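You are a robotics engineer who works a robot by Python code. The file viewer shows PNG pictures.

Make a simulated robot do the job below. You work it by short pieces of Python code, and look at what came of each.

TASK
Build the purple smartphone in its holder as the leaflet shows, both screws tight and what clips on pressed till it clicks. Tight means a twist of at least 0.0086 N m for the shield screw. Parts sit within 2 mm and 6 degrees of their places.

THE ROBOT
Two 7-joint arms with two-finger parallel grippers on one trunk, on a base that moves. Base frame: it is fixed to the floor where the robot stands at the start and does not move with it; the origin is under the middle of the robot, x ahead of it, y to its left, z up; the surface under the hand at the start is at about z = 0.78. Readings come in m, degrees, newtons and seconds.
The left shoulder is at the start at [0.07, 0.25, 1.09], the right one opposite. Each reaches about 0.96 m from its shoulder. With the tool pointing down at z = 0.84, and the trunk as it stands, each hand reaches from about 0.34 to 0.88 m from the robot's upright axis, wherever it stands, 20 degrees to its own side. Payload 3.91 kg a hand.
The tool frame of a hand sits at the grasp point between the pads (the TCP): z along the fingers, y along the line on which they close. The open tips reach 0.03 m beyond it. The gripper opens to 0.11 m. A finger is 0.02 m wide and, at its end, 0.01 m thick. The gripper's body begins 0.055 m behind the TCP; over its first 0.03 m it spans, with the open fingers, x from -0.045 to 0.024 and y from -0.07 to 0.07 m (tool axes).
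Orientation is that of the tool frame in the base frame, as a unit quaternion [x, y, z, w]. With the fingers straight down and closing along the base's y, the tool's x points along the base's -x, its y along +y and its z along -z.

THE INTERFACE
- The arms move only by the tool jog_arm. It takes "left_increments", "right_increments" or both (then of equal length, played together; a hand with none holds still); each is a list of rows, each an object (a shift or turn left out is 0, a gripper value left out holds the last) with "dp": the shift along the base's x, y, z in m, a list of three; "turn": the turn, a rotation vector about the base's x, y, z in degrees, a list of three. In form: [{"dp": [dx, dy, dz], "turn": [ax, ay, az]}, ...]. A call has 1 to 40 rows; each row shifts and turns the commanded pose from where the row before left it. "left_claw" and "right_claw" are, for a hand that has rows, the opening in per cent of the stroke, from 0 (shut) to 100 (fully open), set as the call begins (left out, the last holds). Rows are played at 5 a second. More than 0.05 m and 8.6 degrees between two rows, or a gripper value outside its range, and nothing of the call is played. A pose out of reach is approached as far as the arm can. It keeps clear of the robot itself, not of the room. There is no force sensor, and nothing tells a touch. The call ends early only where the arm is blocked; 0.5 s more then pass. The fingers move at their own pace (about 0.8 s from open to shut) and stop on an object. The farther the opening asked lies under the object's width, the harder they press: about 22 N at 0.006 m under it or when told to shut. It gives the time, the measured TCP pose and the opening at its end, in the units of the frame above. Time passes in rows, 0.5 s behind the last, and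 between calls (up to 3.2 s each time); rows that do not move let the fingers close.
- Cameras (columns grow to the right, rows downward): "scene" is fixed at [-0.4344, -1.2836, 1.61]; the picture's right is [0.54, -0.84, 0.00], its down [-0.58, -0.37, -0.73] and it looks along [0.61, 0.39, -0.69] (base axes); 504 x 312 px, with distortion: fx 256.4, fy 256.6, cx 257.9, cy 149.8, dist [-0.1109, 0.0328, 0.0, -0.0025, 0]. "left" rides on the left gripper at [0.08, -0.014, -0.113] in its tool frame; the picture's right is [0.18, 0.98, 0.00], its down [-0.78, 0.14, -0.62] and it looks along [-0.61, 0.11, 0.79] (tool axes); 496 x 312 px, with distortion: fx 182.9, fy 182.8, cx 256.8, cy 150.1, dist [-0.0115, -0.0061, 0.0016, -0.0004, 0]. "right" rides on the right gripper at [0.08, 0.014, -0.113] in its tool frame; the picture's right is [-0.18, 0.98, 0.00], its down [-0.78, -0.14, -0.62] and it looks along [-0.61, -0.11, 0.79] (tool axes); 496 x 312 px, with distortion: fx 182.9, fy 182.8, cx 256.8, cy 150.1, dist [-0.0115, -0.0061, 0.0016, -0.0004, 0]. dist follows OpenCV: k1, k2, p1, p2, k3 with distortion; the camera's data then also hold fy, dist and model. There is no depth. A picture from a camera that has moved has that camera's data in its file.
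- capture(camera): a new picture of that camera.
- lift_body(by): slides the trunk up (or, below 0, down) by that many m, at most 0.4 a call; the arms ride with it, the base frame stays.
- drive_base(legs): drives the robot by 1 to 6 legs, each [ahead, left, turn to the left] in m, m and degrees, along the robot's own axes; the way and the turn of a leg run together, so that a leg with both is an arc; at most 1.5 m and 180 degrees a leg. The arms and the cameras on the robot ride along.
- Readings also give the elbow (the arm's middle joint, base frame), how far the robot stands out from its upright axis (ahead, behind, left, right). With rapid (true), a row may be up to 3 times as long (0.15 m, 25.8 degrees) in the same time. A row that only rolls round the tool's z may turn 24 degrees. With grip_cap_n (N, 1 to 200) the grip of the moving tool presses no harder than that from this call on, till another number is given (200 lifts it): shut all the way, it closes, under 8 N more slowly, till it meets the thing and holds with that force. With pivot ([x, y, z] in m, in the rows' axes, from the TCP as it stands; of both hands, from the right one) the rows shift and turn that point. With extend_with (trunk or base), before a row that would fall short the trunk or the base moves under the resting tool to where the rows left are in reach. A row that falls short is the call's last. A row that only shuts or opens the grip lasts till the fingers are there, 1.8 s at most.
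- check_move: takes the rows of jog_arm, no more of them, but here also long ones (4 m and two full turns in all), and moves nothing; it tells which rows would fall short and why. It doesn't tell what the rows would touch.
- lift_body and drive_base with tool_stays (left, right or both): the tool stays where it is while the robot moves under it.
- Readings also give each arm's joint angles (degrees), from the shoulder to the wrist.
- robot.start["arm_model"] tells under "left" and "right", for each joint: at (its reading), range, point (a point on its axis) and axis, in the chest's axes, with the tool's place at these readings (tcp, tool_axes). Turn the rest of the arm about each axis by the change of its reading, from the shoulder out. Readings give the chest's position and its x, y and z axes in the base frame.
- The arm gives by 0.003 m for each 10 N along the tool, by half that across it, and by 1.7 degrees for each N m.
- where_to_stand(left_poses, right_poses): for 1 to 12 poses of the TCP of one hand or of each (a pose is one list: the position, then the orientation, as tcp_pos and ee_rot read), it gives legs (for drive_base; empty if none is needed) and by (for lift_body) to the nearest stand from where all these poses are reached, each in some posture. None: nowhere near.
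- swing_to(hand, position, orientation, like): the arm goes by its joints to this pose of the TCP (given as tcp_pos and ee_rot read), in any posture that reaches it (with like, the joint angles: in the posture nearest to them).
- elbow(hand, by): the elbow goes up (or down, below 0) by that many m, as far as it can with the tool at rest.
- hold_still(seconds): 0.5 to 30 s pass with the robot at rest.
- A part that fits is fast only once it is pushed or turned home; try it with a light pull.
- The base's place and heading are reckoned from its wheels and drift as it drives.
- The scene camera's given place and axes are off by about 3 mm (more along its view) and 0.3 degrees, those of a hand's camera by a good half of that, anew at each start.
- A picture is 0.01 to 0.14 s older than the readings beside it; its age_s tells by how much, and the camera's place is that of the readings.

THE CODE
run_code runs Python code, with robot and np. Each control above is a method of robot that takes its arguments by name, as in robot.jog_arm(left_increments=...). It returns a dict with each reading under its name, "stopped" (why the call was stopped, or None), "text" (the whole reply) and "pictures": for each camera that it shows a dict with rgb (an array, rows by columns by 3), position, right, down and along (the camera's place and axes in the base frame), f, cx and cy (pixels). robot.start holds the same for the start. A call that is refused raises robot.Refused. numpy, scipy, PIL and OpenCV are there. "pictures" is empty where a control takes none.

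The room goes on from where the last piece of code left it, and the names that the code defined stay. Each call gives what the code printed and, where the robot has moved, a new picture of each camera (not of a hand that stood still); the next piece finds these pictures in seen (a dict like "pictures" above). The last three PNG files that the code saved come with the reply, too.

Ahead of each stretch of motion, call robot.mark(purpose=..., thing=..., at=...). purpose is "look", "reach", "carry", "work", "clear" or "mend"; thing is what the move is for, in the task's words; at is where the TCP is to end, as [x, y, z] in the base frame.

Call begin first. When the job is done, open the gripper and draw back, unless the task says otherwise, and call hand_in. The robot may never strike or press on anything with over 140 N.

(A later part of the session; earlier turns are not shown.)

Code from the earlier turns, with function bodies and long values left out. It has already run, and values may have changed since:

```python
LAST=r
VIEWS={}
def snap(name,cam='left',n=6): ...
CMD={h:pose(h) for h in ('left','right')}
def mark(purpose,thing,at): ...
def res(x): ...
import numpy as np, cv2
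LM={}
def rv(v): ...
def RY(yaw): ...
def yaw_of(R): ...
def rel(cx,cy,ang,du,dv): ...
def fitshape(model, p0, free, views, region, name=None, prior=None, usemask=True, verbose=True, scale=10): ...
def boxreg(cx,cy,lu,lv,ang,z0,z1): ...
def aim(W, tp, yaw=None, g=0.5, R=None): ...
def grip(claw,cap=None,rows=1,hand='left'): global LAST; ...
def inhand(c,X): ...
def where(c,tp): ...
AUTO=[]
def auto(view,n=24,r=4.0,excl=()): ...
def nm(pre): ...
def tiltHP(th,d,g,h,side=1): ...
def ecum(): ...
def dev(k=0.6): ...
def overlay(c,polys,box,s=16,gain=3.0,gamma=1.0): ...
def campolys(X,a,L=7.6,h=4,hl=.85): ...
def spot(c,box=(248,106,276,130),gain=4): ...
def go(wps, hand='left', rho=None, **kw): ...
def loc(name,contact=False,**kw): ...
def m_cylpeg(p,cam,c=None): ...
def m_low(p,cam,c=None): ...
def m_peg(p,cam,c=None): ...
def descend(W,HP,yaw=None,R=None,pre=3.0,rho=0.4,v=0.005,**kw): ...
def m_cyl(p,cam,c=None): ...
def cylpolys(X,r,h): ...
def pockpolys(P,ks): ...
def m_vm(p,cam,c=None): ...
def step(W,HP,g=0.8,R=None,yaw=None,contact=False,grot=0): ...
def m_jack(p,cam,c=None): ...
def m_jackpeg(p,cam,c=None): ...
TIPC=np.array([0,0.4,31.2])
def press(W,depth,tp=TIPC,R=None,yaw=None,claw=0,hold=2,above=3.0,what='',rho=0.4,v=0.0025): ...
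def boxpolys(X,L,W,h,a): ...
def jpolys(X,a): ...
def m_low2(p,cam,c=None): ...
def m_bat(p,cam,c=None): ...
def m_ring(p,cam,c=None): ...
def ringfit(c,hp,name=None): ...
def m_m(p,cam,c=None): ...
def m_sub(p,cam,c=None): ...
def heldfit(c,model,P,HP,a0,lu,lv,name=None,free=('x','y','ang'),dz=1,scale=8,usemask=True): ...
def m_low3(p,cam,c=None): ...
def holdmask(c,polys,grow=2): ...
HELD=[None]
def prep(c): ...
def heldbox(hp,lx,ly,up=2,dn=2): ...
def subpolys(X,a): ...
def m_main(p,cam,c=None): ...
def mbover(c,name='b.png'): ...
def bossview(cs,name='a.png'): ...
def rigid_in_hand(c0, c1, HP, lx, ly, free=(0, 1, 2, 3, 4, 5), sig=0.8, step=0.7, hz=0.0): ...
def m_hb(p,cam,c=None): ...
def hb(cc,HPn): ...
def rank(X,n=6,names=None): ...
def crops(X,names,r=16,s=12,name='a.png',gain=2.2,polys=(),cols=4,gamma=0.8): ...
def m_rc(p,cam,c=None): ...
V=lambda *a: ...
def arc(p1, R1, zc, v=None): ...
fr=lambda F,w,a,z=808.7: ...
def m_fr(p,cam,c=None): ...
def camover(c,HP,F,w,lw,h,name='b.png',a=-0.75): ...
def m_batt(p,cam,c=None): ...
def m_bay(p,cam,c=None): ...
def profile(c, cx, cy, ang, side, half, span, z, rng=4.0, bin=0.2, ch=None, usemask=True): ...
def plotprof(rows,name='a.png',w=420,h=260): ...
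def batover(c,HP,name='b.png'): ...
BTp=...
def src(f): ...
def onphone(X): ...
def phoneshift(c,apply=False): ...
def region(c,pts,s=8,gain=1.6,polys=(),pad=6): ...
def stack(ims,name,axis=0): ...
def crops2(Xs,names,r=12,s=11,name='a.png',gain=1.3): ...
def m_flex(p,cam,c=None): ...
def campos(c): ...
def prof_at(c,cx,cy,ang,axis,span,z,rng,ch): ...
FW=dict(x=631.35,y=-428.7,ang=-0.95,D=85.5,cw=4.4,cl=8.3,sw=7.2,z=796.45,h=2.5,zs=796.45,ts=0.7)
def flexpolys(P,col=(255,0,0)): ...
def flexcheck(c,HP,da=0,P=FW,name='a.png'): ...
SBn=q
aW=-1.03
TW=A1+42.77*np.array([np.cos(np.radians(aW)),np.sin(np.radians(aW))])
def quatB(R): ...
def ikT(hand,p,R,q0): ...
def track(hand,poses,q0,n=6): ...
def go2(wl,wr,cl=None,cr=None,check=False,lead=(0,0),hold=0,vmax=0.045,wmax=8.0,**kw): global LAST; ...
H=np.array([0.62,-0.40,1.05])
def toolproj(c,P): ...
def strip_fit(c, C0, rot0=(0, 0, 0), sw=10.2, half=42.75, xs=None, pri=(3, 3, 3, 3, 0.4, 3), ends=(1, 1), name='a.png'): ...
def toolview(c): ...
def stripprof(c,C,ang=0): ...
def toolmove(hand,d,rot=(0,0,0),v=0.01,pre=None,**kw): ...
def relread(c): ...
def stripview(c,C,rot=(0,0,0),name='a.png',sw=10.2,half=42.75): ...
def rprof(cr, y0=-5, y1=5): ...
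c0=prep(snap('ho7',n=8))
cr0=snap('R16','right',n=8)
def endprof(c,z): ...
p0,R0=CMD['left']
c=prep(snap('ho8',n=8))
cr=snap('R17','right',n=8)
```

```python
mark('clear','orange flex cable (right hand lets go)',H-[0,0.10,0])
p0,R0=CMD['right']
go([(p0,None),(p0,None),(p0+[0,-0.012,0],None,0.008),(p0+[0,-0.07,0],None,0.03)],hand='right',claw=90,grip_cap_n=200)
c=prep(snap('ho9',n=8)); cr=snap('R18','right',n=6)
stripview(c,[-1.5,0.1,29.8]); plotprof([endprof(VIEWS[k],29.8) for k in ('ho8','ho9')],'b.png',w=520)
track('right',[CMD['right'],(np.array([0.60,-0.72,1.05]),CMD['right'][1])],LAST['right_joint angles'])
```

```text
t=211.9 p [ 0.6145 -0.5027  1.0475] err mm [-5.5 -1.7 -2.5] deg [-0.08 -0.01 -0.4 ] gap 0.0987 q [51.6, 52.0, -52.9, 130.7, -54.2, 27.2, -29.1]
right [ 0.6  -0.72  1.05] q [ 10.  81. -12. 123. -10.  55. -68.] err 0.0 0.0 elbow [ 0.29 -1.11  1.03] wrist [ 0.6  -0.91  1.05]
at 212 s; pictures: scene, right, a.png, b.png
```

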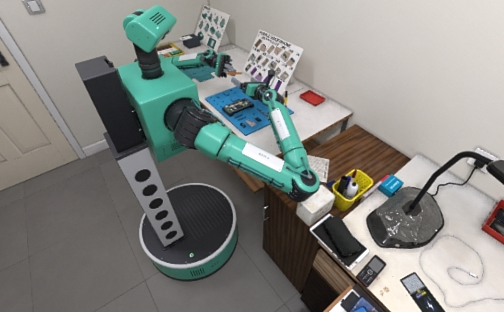

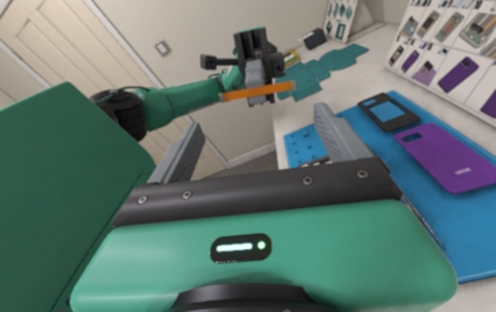

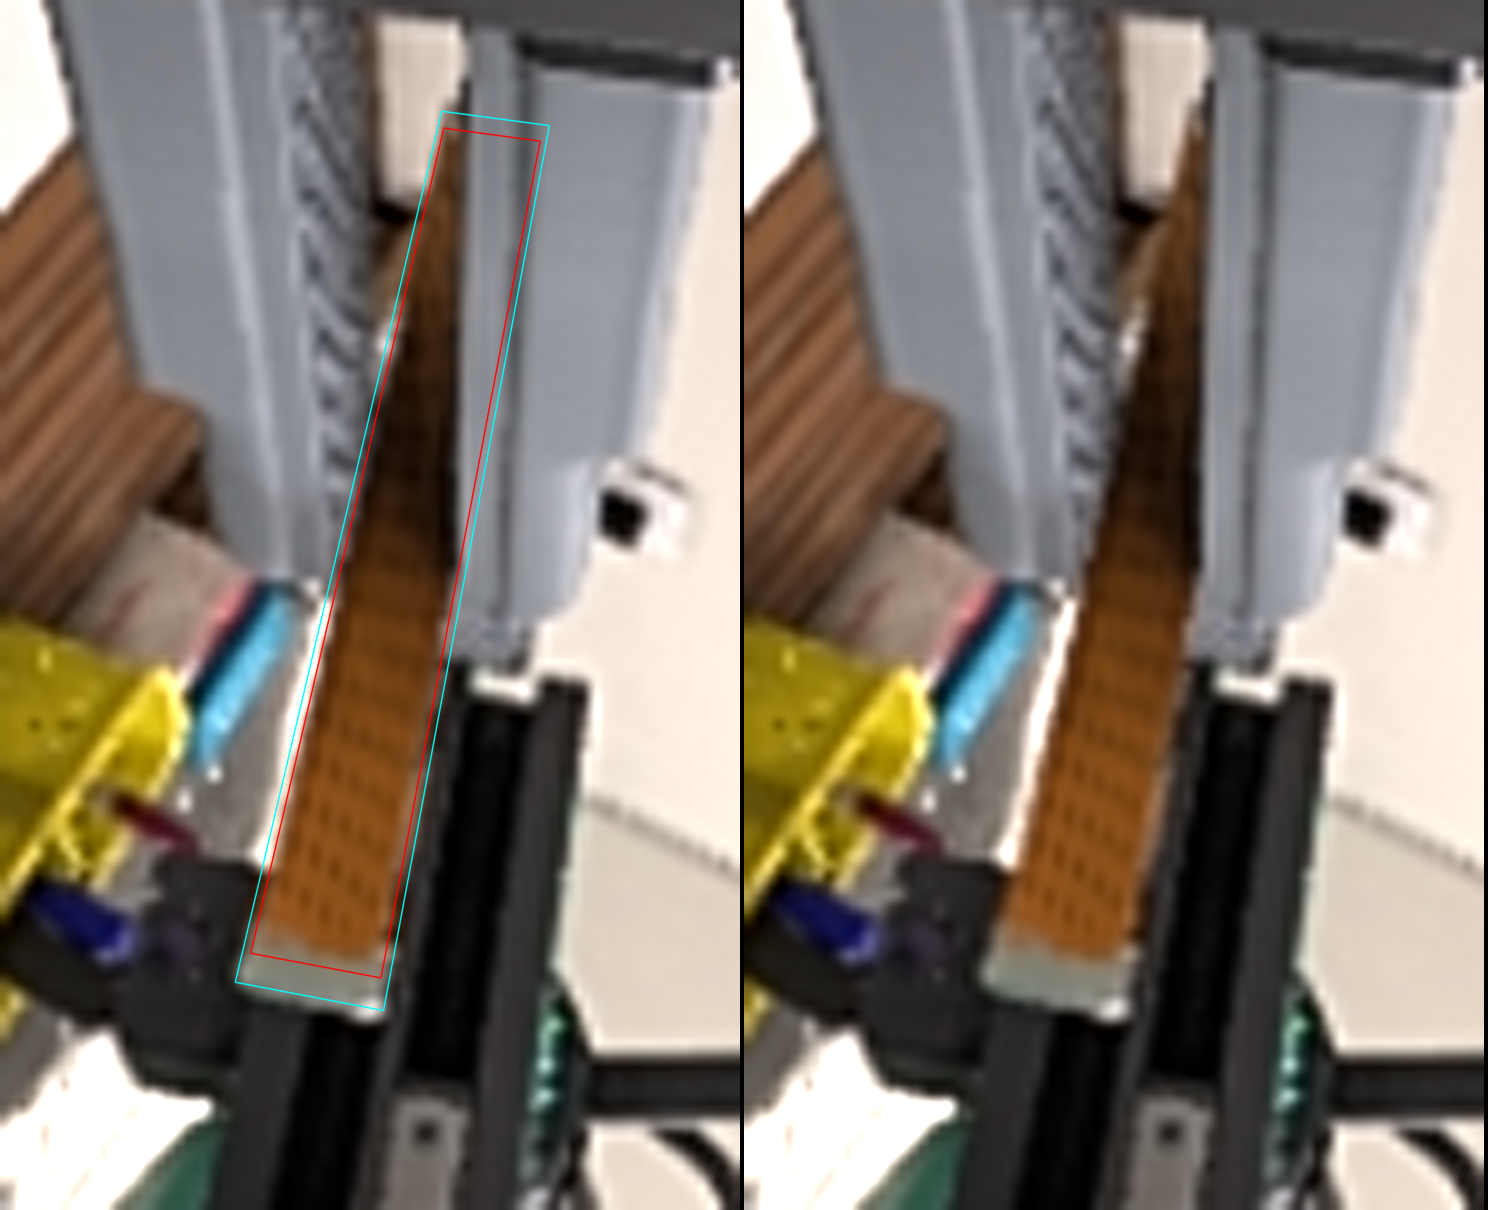

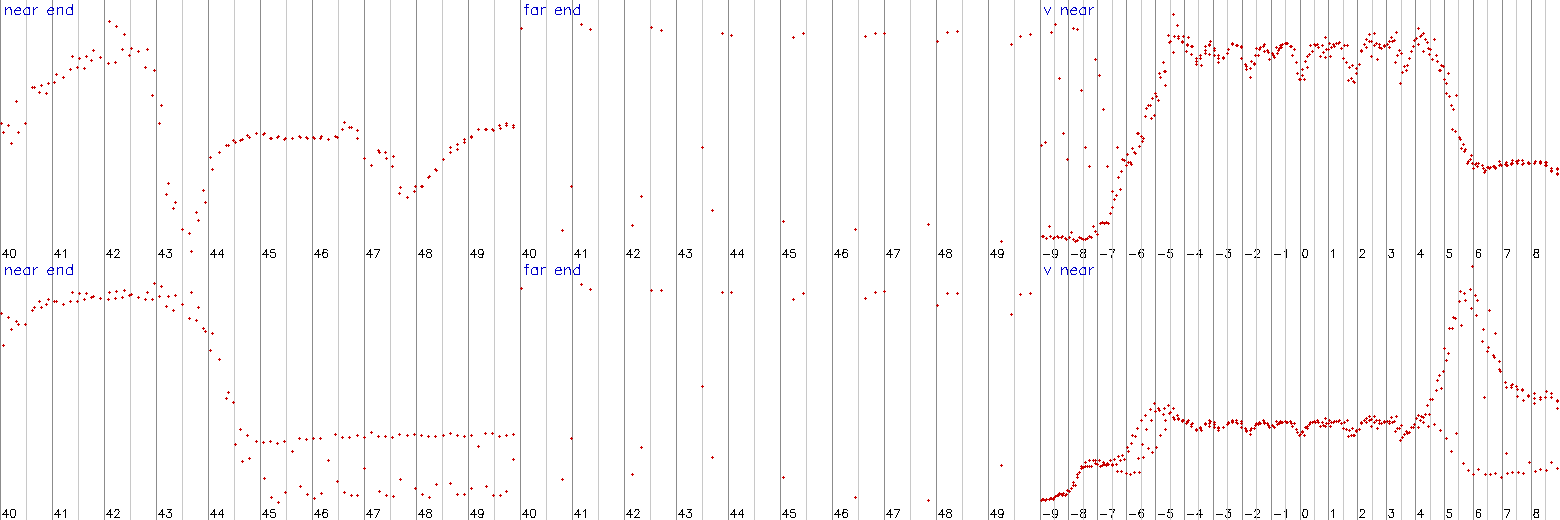

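```python
HP=np.array([-1.2,0.0,29.8]); HELD[0]=heldbox(HP,93,13,1,3)
TO=np.array([664.0,-345.1]); p,R=aim([*TO,810.7+11],HP,R=RY(-1.2))
wl=[(p+[-0.004,0,0.05],R),(p+[0,0,0.012],R,0.02),(p,R,0.012)]
wr=[(np.array([0.60,-0.73,1.05]),None)]
x=go2(wl,wr,check=True,wmax=7,lead=(1,0))
if 'every row' in x['text']:
    mark('carry','orange flex cable',p-[0,0,0.011])
    go2(wl,wr,wmax=7,lead=(1,0))
    for k in list(AUTO):
        if k.startswith('Aflex'): LM[k]['on']=False
    c=loc('fo1',ba=0,search=0.005)
```

```text
18 every row is in reach
left t=216.6 p [ 661.7 -347.6  850.2] err [-1.1 -2.5 -1.3] [-0.11 -0.02  0.35] gap 0.0097 q [84.4, 37.2, -91.4, 118.3, -96.4, 87.9, -99.8] elbow [0.58 0.02 1.06]
right t=216.6 p [ 598.2 -731.4 1046.1] err [-1.8 -1.4 -3.9] [ 0.07  0.07 -0.47] gap 0.0987 q [4.0, 88.7, -10.6, 123.5, -1.5, 55.7, -78.0] elbow [ 0.28 -1.11  1.08]
pose [ 661.95 -346.83  851.06] sd [0.1  0.11 0.22] n 19 rms px 0.26 d_read [-0.21  0.46 -0.1   0.    0.04 -0.23] bad [('scrD', [-0.5, -0.8])]
  act-cmd [-0.85 -1.75 -0.44] deg [0.01 0.02 0.16] yaw -1.04 tool z [-0.0004  0.0002 -1.    ] TIP [ 661.94 -346.82  821.06]
  off-mean [-0.72 -1.28 -0.76]
at 217 s; pictures: scene, right, left
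```

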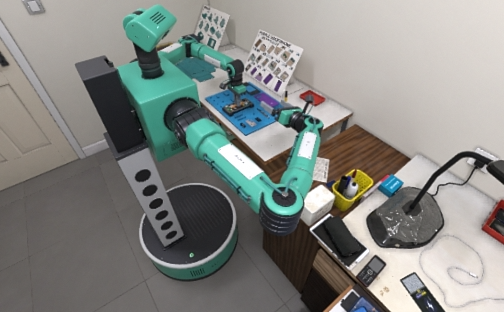

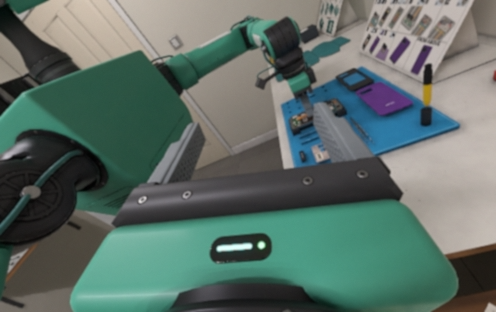

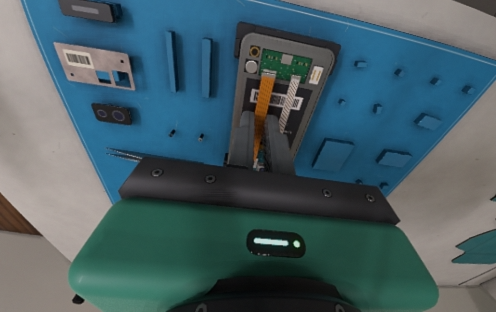

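```python
phoneshift(c); CMD['left']=(c['p'].copy(),c['R'].copy())
q=fitshape(m_sub,SBn,['x','y','ang'],[c],boxreg(612.2,-332.9,12,38,-.8,806.7,808),None)
qb=fitshape(m_batt,BTp|dict(x=664.4,y=-333.7,z=810.1),['x','y','ang'],[c],boxreg(664.9,-333.7,73,59,-.9,809,810),None)
FOm=FW|dict(cl=11.5,sw=10.2)
r1=flexcheck(c,HP,P=FOm)
r2=[('white -u',profile(c,TW[0],TW[1],aW,'-u',45,(-2.5,2.5),810.7,ch=[1,0,0],usemask=False),45,4),('white near',profile(c,TW[0],TW[1],aW,'+v',0,(-38,-28),810.7,rng=8,ch=[1,0,0],usemask=False),0,8),('white mid',profile(c,TW[0],TW[1],aW,'+v',0,(-12,5),810.7,rng=8,ch=[1,0,0],usemask=False),0,8),('white far',profile(c,TW[0],TW[1],aW,'+v',0,(5,15),810.7,rng=8,ch=[1,0,0],usemask=False),0,8)]
plotprof([r1,r2],'b.png'); print(rel(q['x'],q['y'],q['ang'],6.47,-11.32), rel(q['x'],q['y'],q['ang'],6.47,10.64))
```

```text
pose [ 661.61 -346.93  850.91] sd [0.3  0.37 0.55] n 10 rms px 0.30 d_read [-0.55  0.35 -0.25  0.01  0.01 -0.07] bad [('scrD', [-0.5, -0.8])]
phone shift [-0.42 -0.24  0.01] n 9 rms 0.17
x=614.75(0.06) y=-332.99(0.08) ang=-1.06(0.67) rms 5.7
x=664.02(0.16) y=-334.20(0.24) ang=-0.97(0.53) rms 20.9
[ 621.00973    -344.43198896] [ 621.41407525 -322.47571185]
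at 217 s; pictures: a.png, b.png
```

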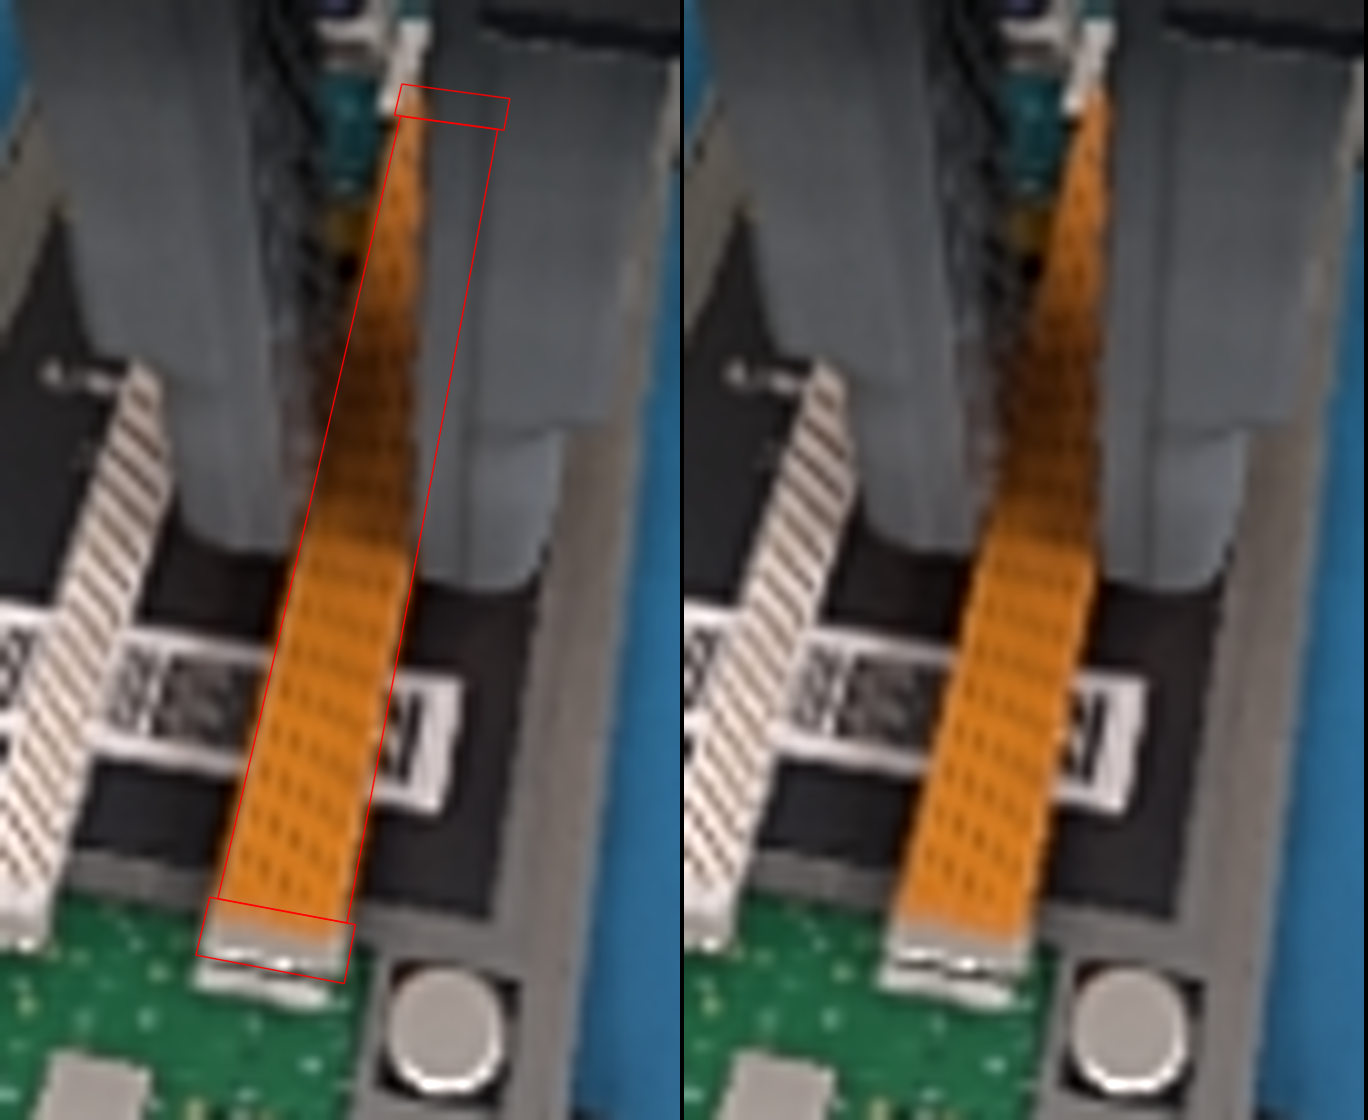

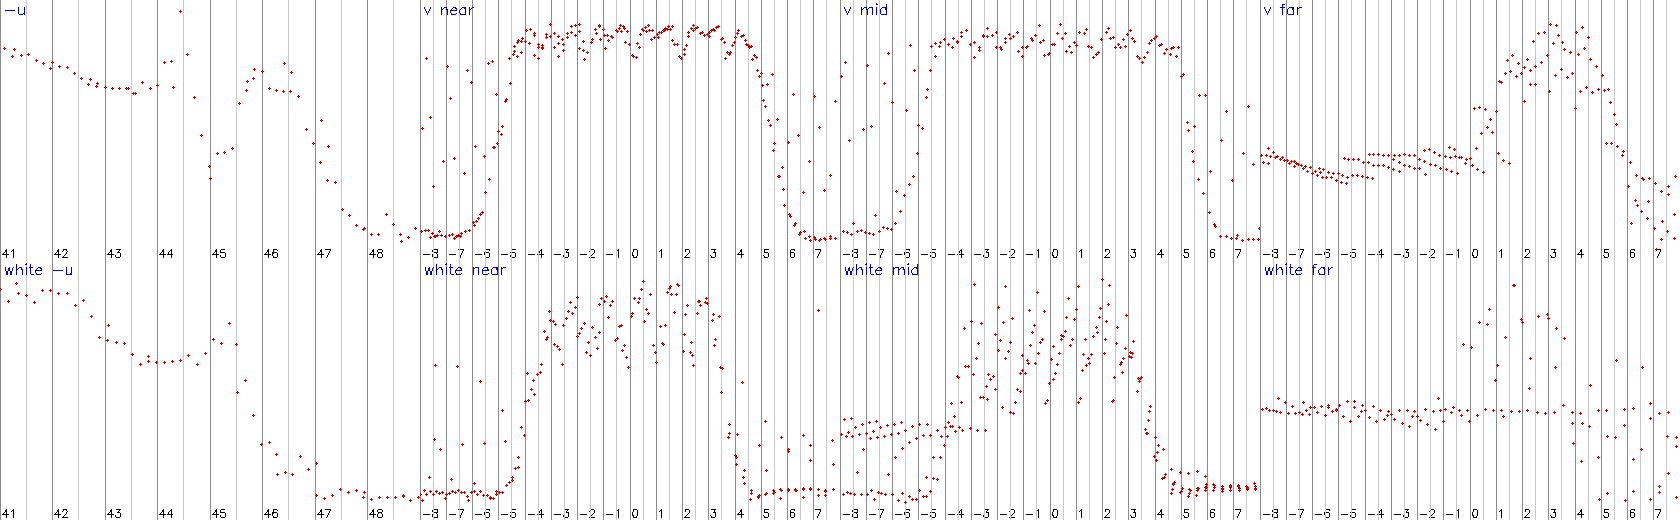

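```python
HP=np.array([-1.9,0.2,29.8]); TO=np.array([663.8,-345.2]); aO=-1.05
auto('fo1',excl=('spk',))
c=descend([*TO,812.6],HP,aO,rho=0.6)
r1=flexcheck(c,HP,P=FOm)
```

```text
auto {'batt': 5, 'phone': 10, 'shield': 5, 'deco': 4}
pose [ 662.98 -344.89  842.04] sd [0.08 0.08 0.17] n 28 rms px 0.22 d_read [-0.1   0.73 -0.45 -0.02  0.   -0.03] bad [('scr1', [-0.8, -1.0]), ('ped2', [0.7, 0.0])]
  act-cmd [ 1.08  0.49 -0.36] deg [0.05 0.02 0.09] yaw -0.88 tool z [-0.0004  0.0011 -1.    ] TIP [ 662.97 -344.86  812.04]
  off-mean [ 0.55 -0.34 -0.76]
   -> point [ 664.87 -344.69  812.24] err [ 1.07  0.51 -0.36] in tool [-1.07  0.53  0.36] gap 0.0097
at 218 s; pictures: scene, left, a.png
```

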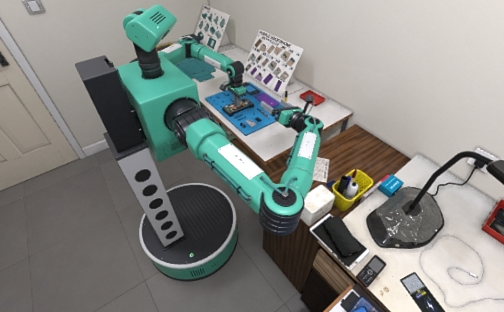

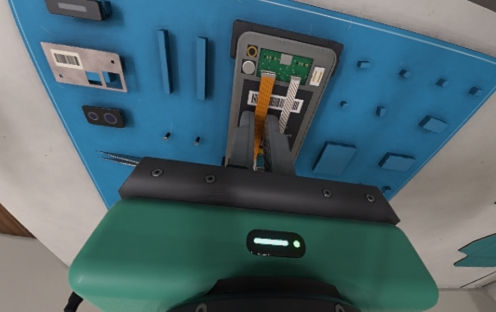

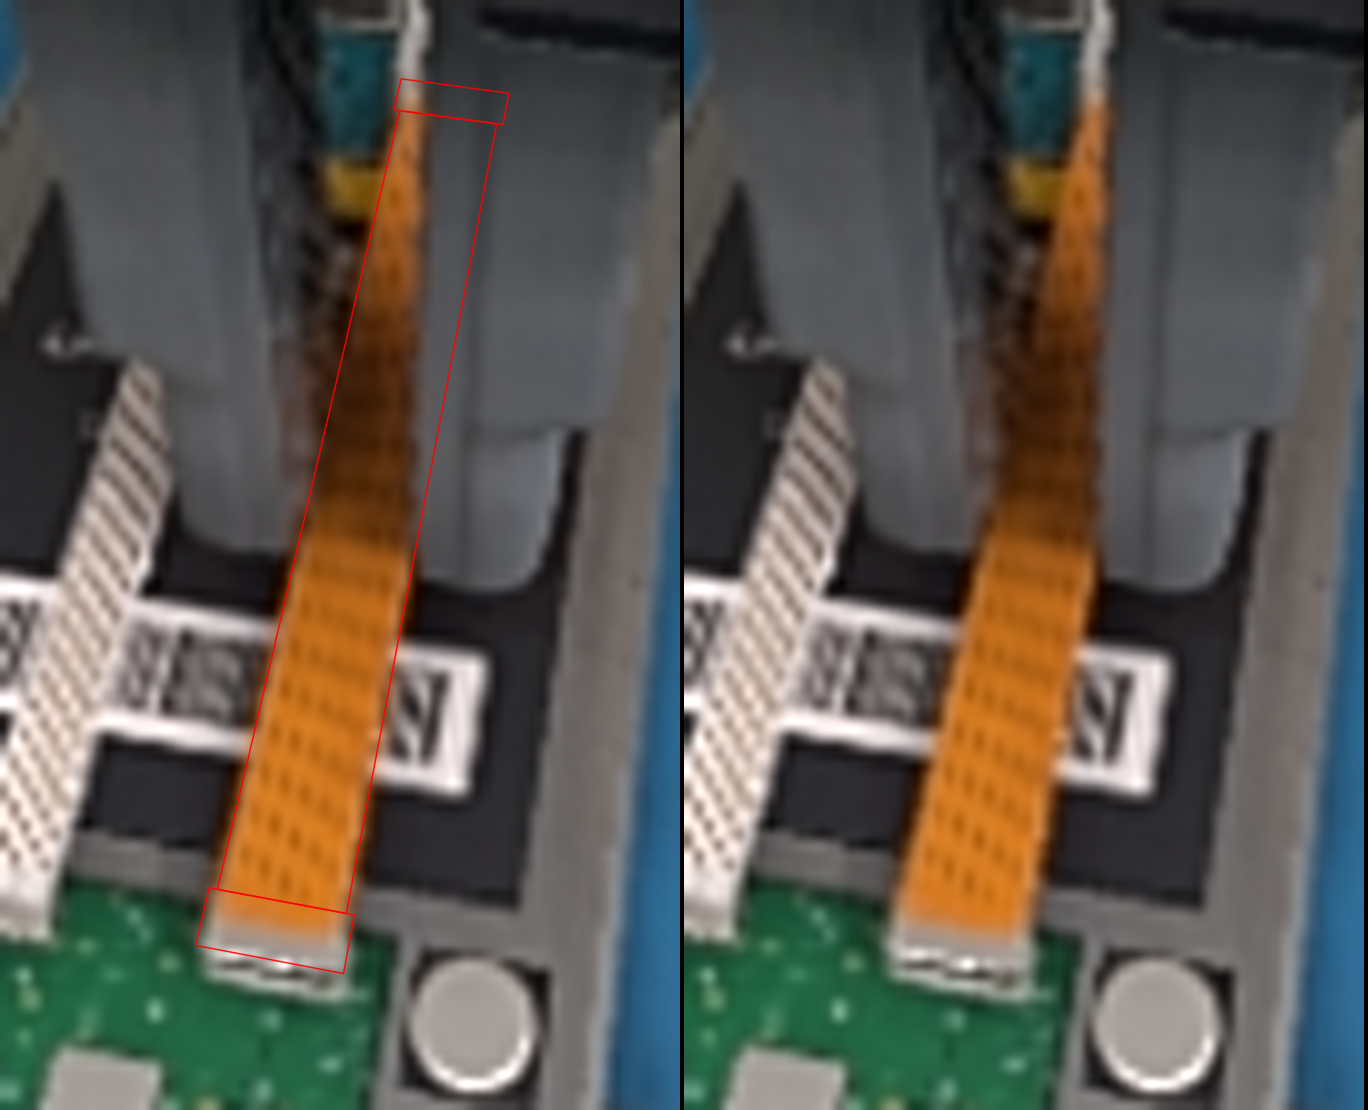

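```python
p0,R0=CMD['left']
go([(p0+np.array([-1.1,-0.55,-0.7])*1e-3,rv([0,0,-0.1])@R0,0.003)],quiet=True); c=loc(nm('s'),n=6,contact=True); print(where(c,HP), where(c,HP)[:2]-TO)
r1=flexcheck(c,HP,P=FOm)
```

```text
pose [ 661.59 -345.16  841.32] sd [0.08 0.08 0.18] n 27 rms px 0.14 d_read [-0.33 -0.16 -0.13 -0.03 -0.01 -0.04] bad []
  act-cmd [-0.3   0.27 -0.02] deg [-0.03 -0.02  0.09] yaw -0.89 tool z [ 0.      0.0006 -1.    ] TIP [ 661.59 -345.14  811.32]
  off-mean [ 0.09 -0.07 -0.78]
[ 663.48929329 -344.97456104  811.51775466] [-0.31070671  0.22543896]
at 218 s; pictures: scene, a.png
```

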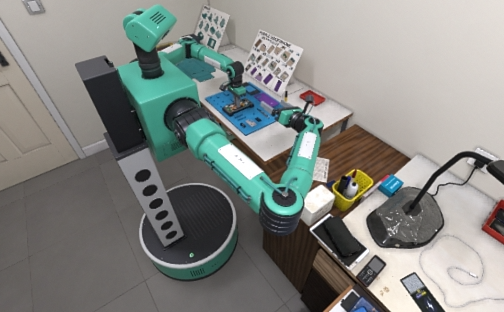

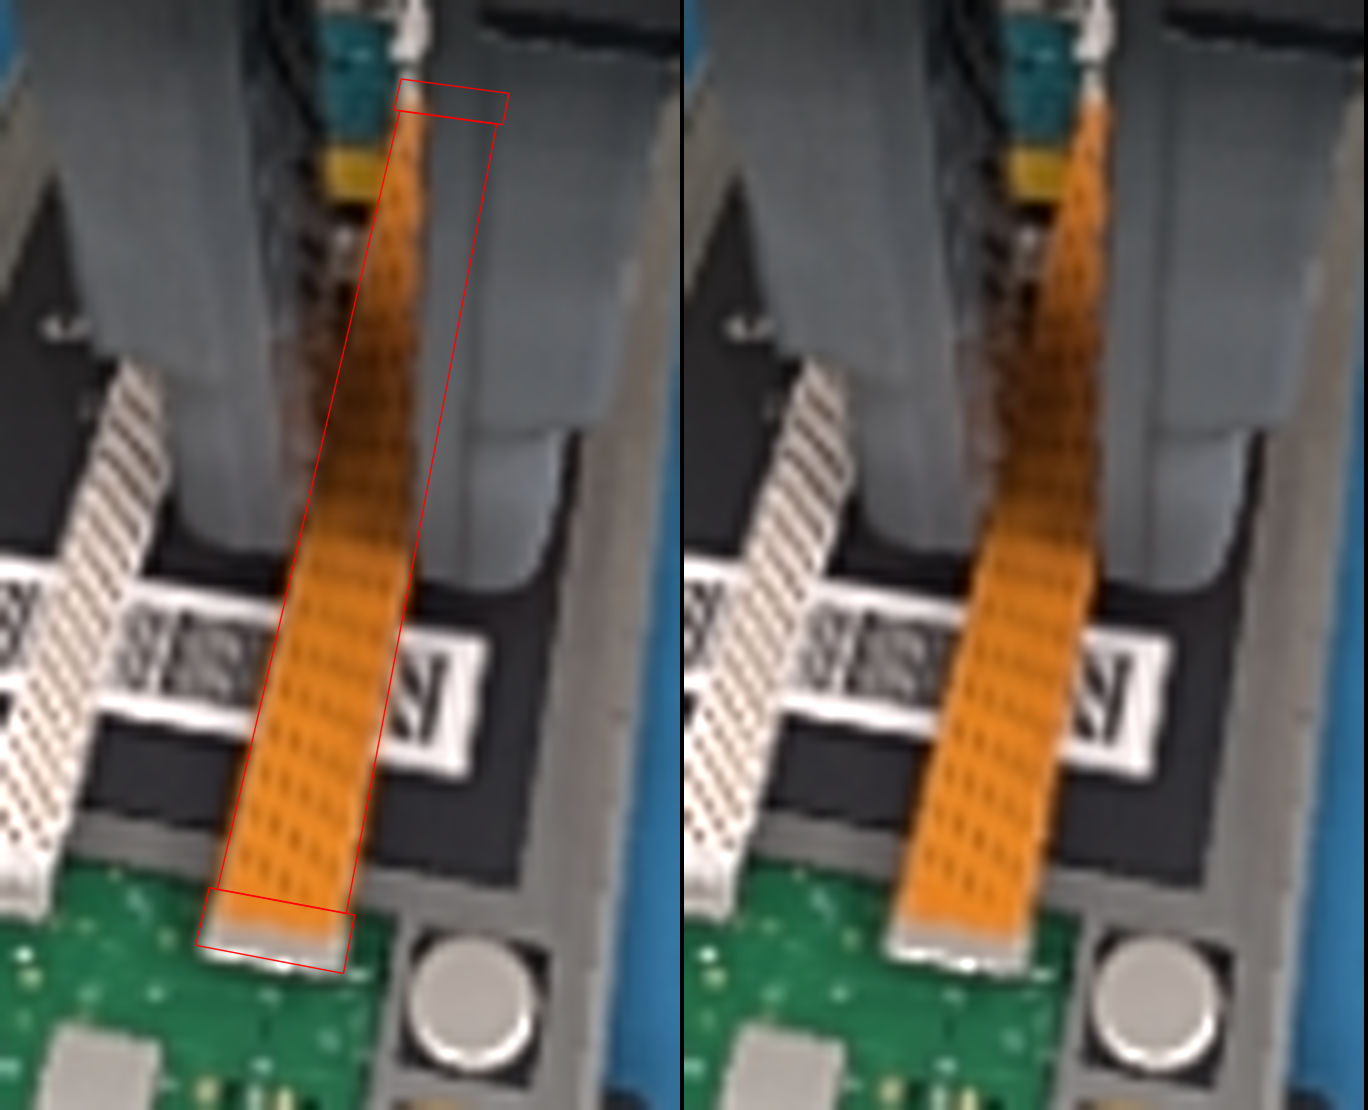

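```python
mark('clear','orange flex cable',CMD['left'][0]+[0,0,0.006])
grip(12,cap=200)
p0=CMD['left'][0]; go([(p0+[0.0,0,0.006],None,0.008)],quiet=True); HELD[0]=None
c=loc('fo2')
r1=flexcheck(c,inhand(c,[*TO,810.7]),da=aO-yaw_of(c['R']),P=FOm); plotprof([r1],'b.png')
```

```text
t=218.5 gap 0.0134 None
pose [ 661.65 -345.69  845.9 ] sd [0.08 0.09 0.18] n 27 rms px 0.13 d_read [-0.77 -0.05  0.13 -0.02 -0.02  0.03] bad []
  act-cmd [ 0.06 -0.52 -1.42] deg [ 0.   -0.03 -0.  ] yaw -0.90 tool z [ 0.0006  0.0007 -1.    ] TIP [ 661.66 -345.67  815.9 ]
  off-mean [ 0.15 -0.59 -2.2 ]
at 219 s; pictures: scene, left, a.png, b.png
```

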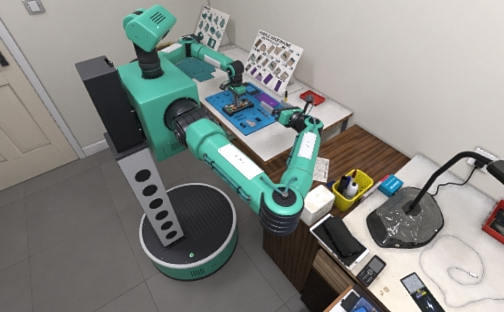

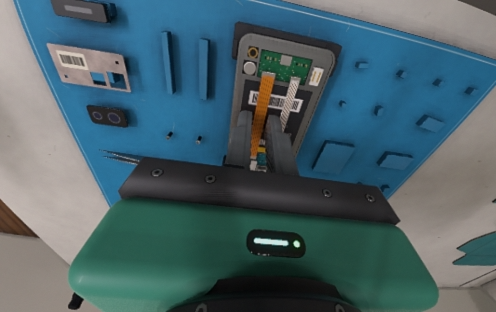

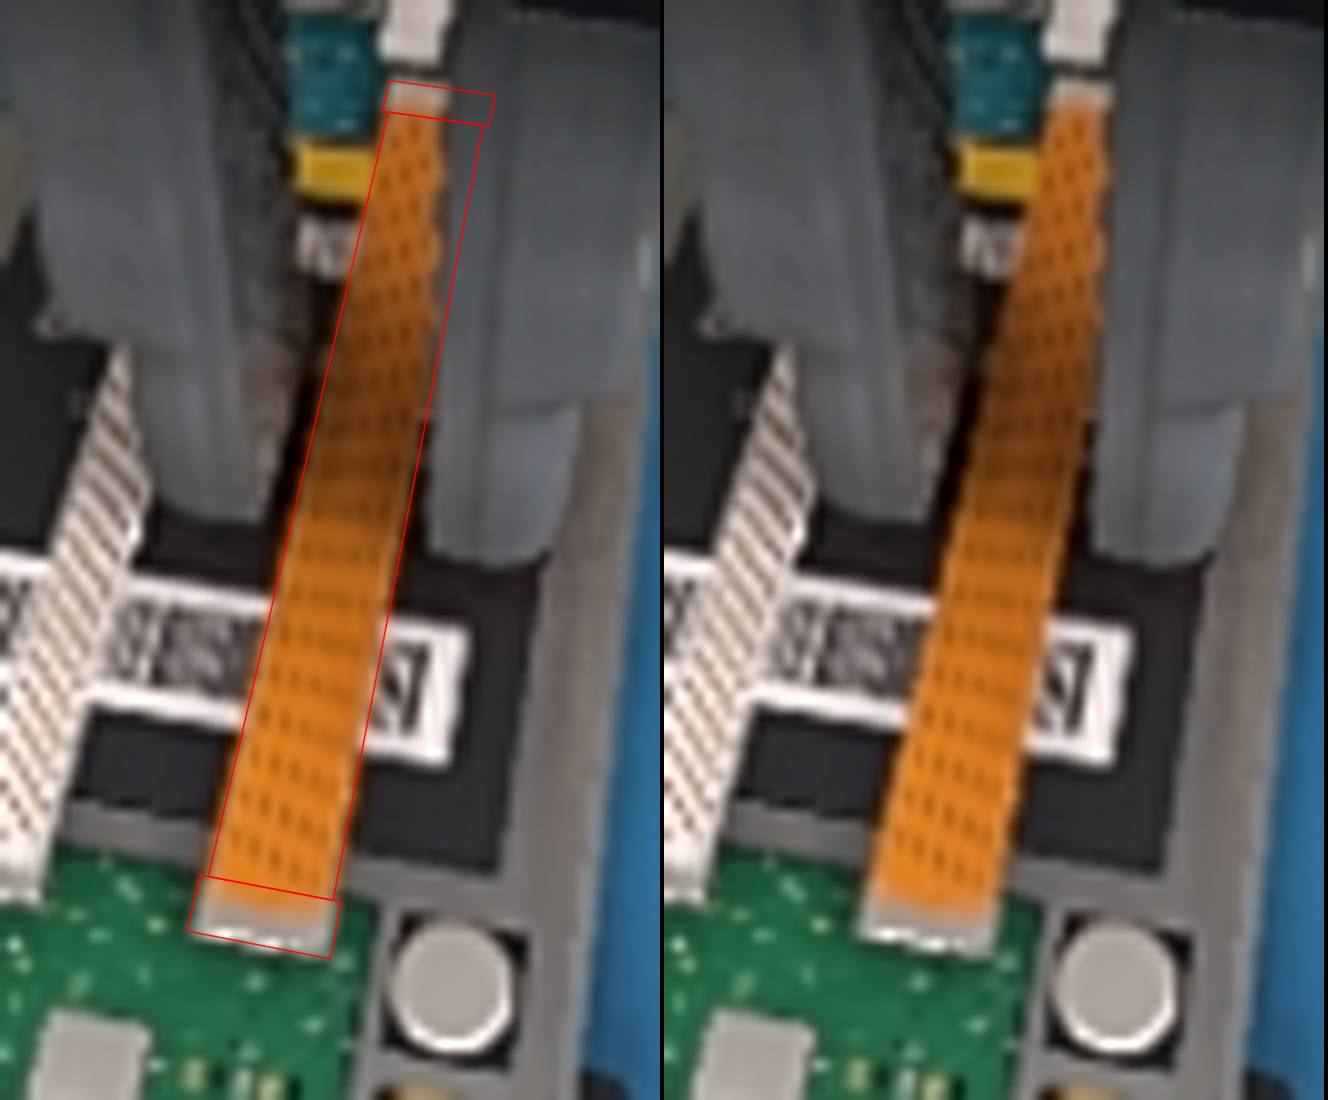

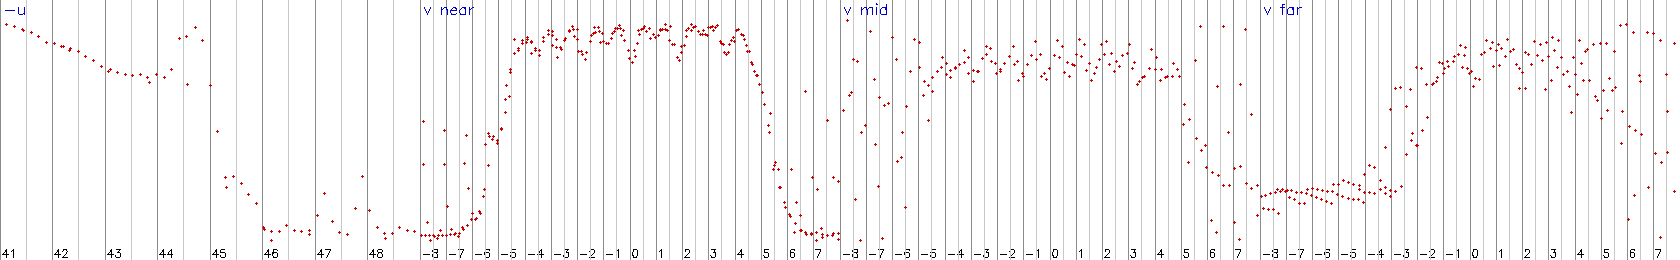

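```python
p,R=aim([703.5,-345.9,814.7],TIPC,-1.0)
mark('work','orange flex cable, far plug',p-[0,0,0.004])
go([(p,R,0.025)],claw=0,quiet=True,rho=0.4)
c=press([703.5,-345.9,810.7],3.5,what='orange flex cable, far plug',above=3.5,claw=None)
p,R=aim([622.5,-344.4,814.7],TIPC,-1.0); p0=CMD['left'][0]
mark('work','orange flex cable, near plug',p-[0,0,0.004])
go([(p0+[0,0,0.0065],None,0.008),(p+[0.004,0,0.001],R,0.03),(p,R,0.01)],quiet=True,rho=0.4)
c=press([622.5,-344.4,810.7],3.5,what='orange flex cable, near plug',above=3.5,claw=None)
VIEWS['fo3']=c
p0=CMD['left'][0]; tp=np.array([0,0.15,31.2]); Wm=np.array([655.0,TO[1]+0.25,809.8])
p,R=aim(Wm+[0,0,3.5],tp,-1.0)
mark('work','orange flex cable, light pull',p-[0,0,0.0035])
go([(p0+[0,0,0.0065],None,0.008)],quiet=True,rho=0.4)
go([(p+[-0.004,0,0.001],R,0.03),(p,R,0.01)],quiet=True,claw=12)
c=loc('fo4'); r0=flexcheck(c,inhand(c,[*TO,810.7]),da=aO-yaw_of(c['R']),P=FOm); plotprof([r0],'b.png'); print(where(c,tp))
```

```text
pose [ 702.16 -346.58  841.32] sd [0.08 0.1  0.15] n 21 rms px 0.30 d_read [-0.21  0.41 -0.08  0.01 -0.02 -0.04] bad [('Aphone1', [-0.5, 0.9]), ('Abatt5', [0.3, -0.8])]
  act-cmd [-1.33 -0.27  2.92] deg [0.18 0.16 0.03] yaw -0.92 tool z [-0.0026  0.0034 -1.    ] TIP [ 702.08 -346.47  811.32]
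  off-mean [-1.31 -0.36  2.68]
   -> pressed at [ 702.08 -346.07  810.13] about 9 N
pose [ 622.06 -344.75  840.92] sd [0.14 0.11 0.22] n 17 rms px 0.26 d_read [-0.38  1.02  0.02 -0.03 -0.01  0.02] bad [('scrC', [-0.8, 0.2])]
  act-cmd [-0.47  0.09  2.52] deg [-0.17 -0.21  0.06] yaw -0.90 tool z [ 0.0027 -0.0017 -1.    ] TIP [ 622.14 -344.8   810.92]
  off-mean [-0.67  0.03  2.52]
   -> pressed at [ 622.15 -344.4   809.72] about 8 N
pose [ 654.28 -343.67  843.37] sd [0.09 0.09 0.19] n 27 rms px 0.15 d_read [ 0.06  0.86 -0.09 -0.04 -0.03 -0.04] bad []
  act-cmd [-0.68  1.41 -1.13] deg [-0.01  0.04  0.01] yaw -0.94 tool z [ 0.0007 -0.0011 -1.    ] TIP [ 654.3  -343.7   813.37]
  off-mean [-0.95  1.42 -1.13]
[ 654.3006293  -343.54923735  812.16783951]
at 226 s; pictures: scene, left, a.png, b.png
```

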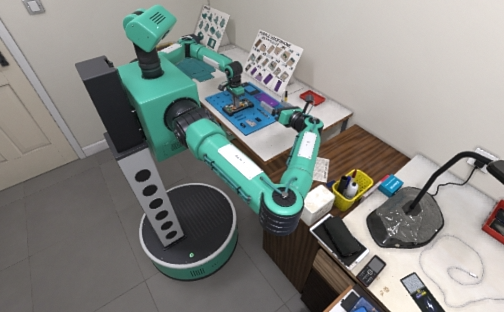

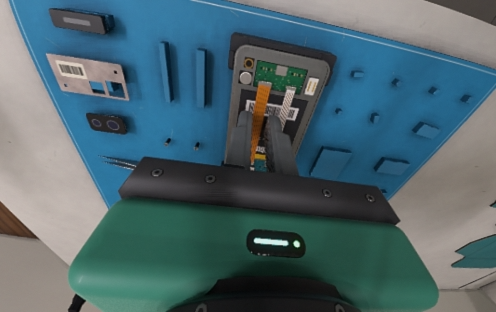

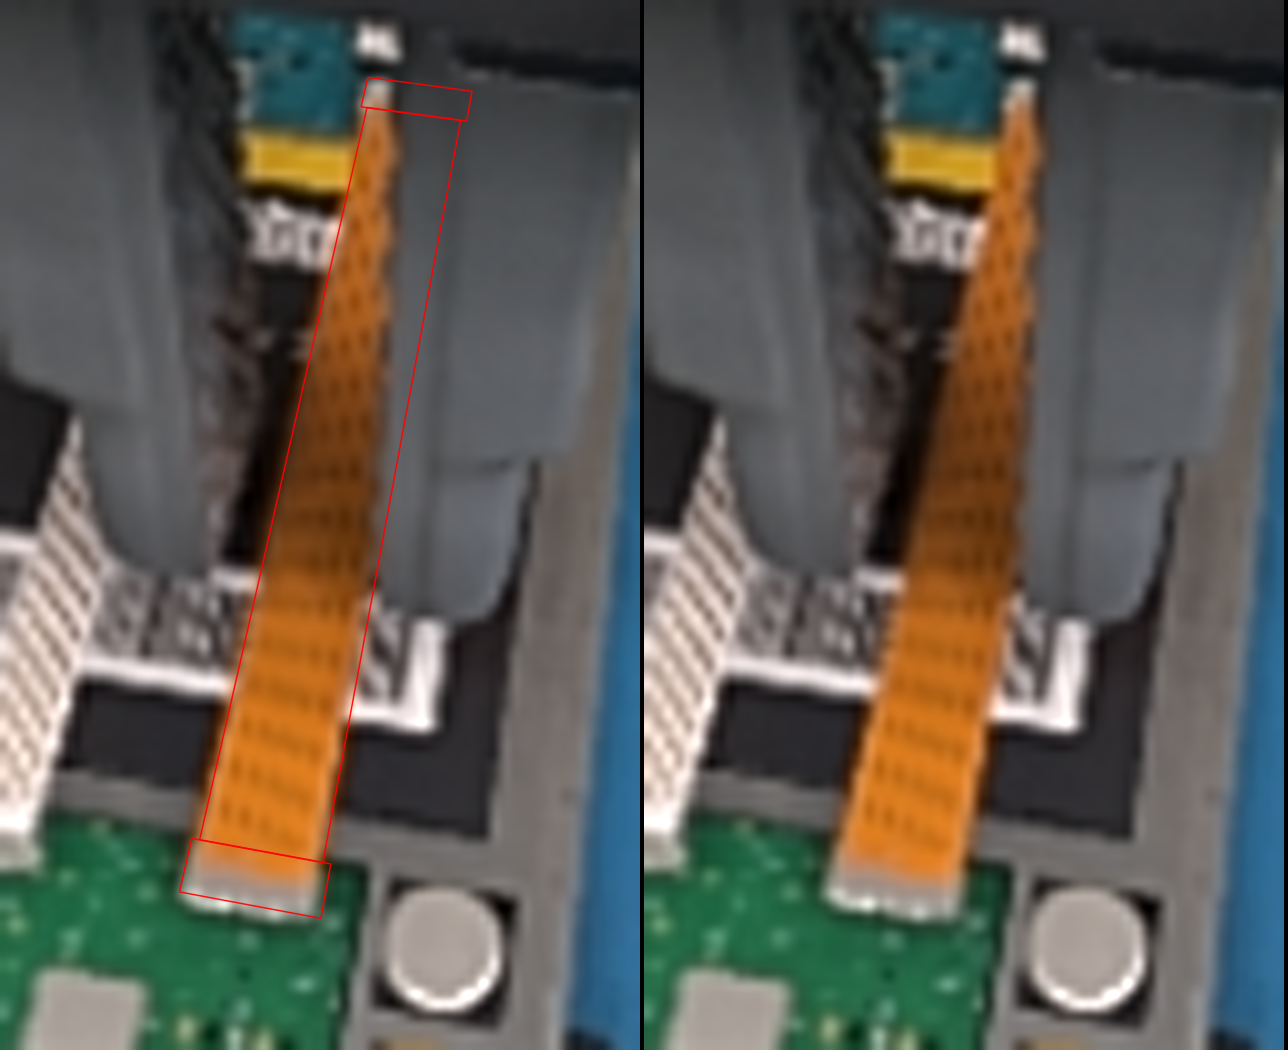

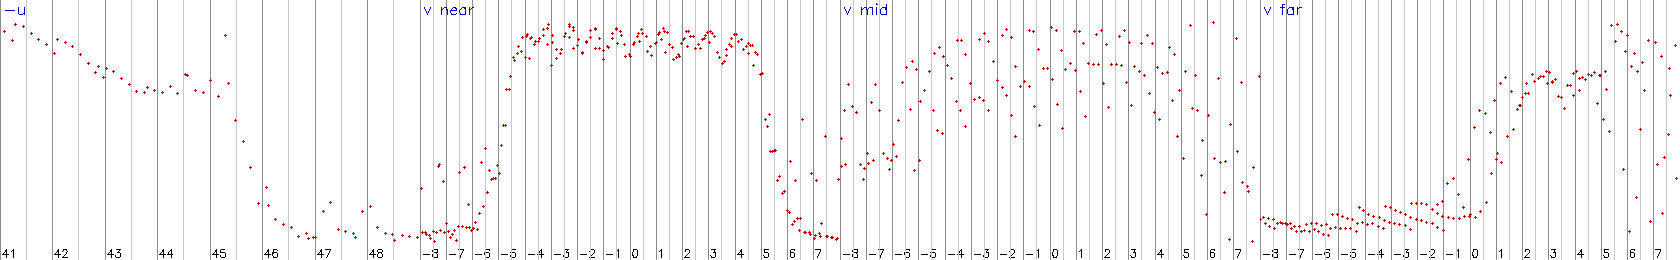

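```python
p0=CMD['left'][0]; e=Wm-where(c,tp)
go([(p0+np.array([0,e[1],-0.6])*1e-3,None,0.003),(p0+np.array([0,e[1],e[2]-0.2])*1e-3,None,0.003)],quiet=True)
c0=loc('fo5',contact=True); print(where(c0,tp))
p0=CMD['left'][0]
go([(p0+[0,0,-0.0003],None,0.003)],claw=0,grip_cap_n=2.5,hold=3,quiet=True)
c1=loc('fo6',contact=True); print('gap',c1['gap'],where(c1,tp))
p0=CMD['left'][0]; go([(p0+[0,0,0.0036],None,0.0012)],quiet=True)
c=loc('fo7',contact=True); print('gap',c['gap'],where(c,tp))
rs=[flexcheck(cc,inhand(cc,[*TO,810.7]),da=aO-yaw_of(cc['R']),P=FOm) for cc in (c0,c1,c)]; plotprof(rs,'b.png')
```

```text
pose [ 654.48 -346.12  841.45] sd [0.09 0.09 0.18] n 27 rms px 0.16 d_read [-0.19  0.22 -1.28 -0.04 -0.01  0.  ] bad [('ped2', [0.8, 0.3])]
  act-cmd [ 0.2  -1.05  0.65] deg [ 0.01 -0.1  -0.01] yaw -0.95 tool z [ 0.0023 -0.0008 -1.    ] TIP [ 654.55 -346.14  811.45]
  off-mean [-0.31  0.25 -0.48]
[ 654.5551194  -345.9932418   810.25093934]
pose [ 654.01 -345.9   841.22] sd [0.09 0.09 0.18] n 27 rms px 0.17 d_read [ 0.11  0.76 -0.75 -0.05 -0.04  0.02] bad []
  act-cmd [-0.47  0.21  0.07] deg [ 0.12  0.15 -0.46] yaw -1.40 tool z [-0.0003  0.0013 -1.    ] TIP [ 654.   -345.86  811.22]
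  off-mean [-0.79  0.46 -0.41]
gap 0.0001 [ 654.00198904 -345.71256994  810.02398077]
pose [ 653.69 -346.7   844.18] sd [0.09 0.09 0.18] n 28 rms px 0.18 d_read [-0.27  0.43 -1.53 -0.04 -0.02  0.02] bad []
  act-cmd [-0.31 -0.79 -0.64] deg [ 0.03 -0.04 -0.02] yaw -1.42 tool z [ 0.0004  0.0018 -1.    ] TIP [ 653.7  -346.65  814.18]
  off-mean [-1.1  -0.33 -1.05]
gap 0.0002 [ 653.70870322 -346.49298482  812.9826194 ]
at 229 s; pictures: scene, left, a.png, b.png
```

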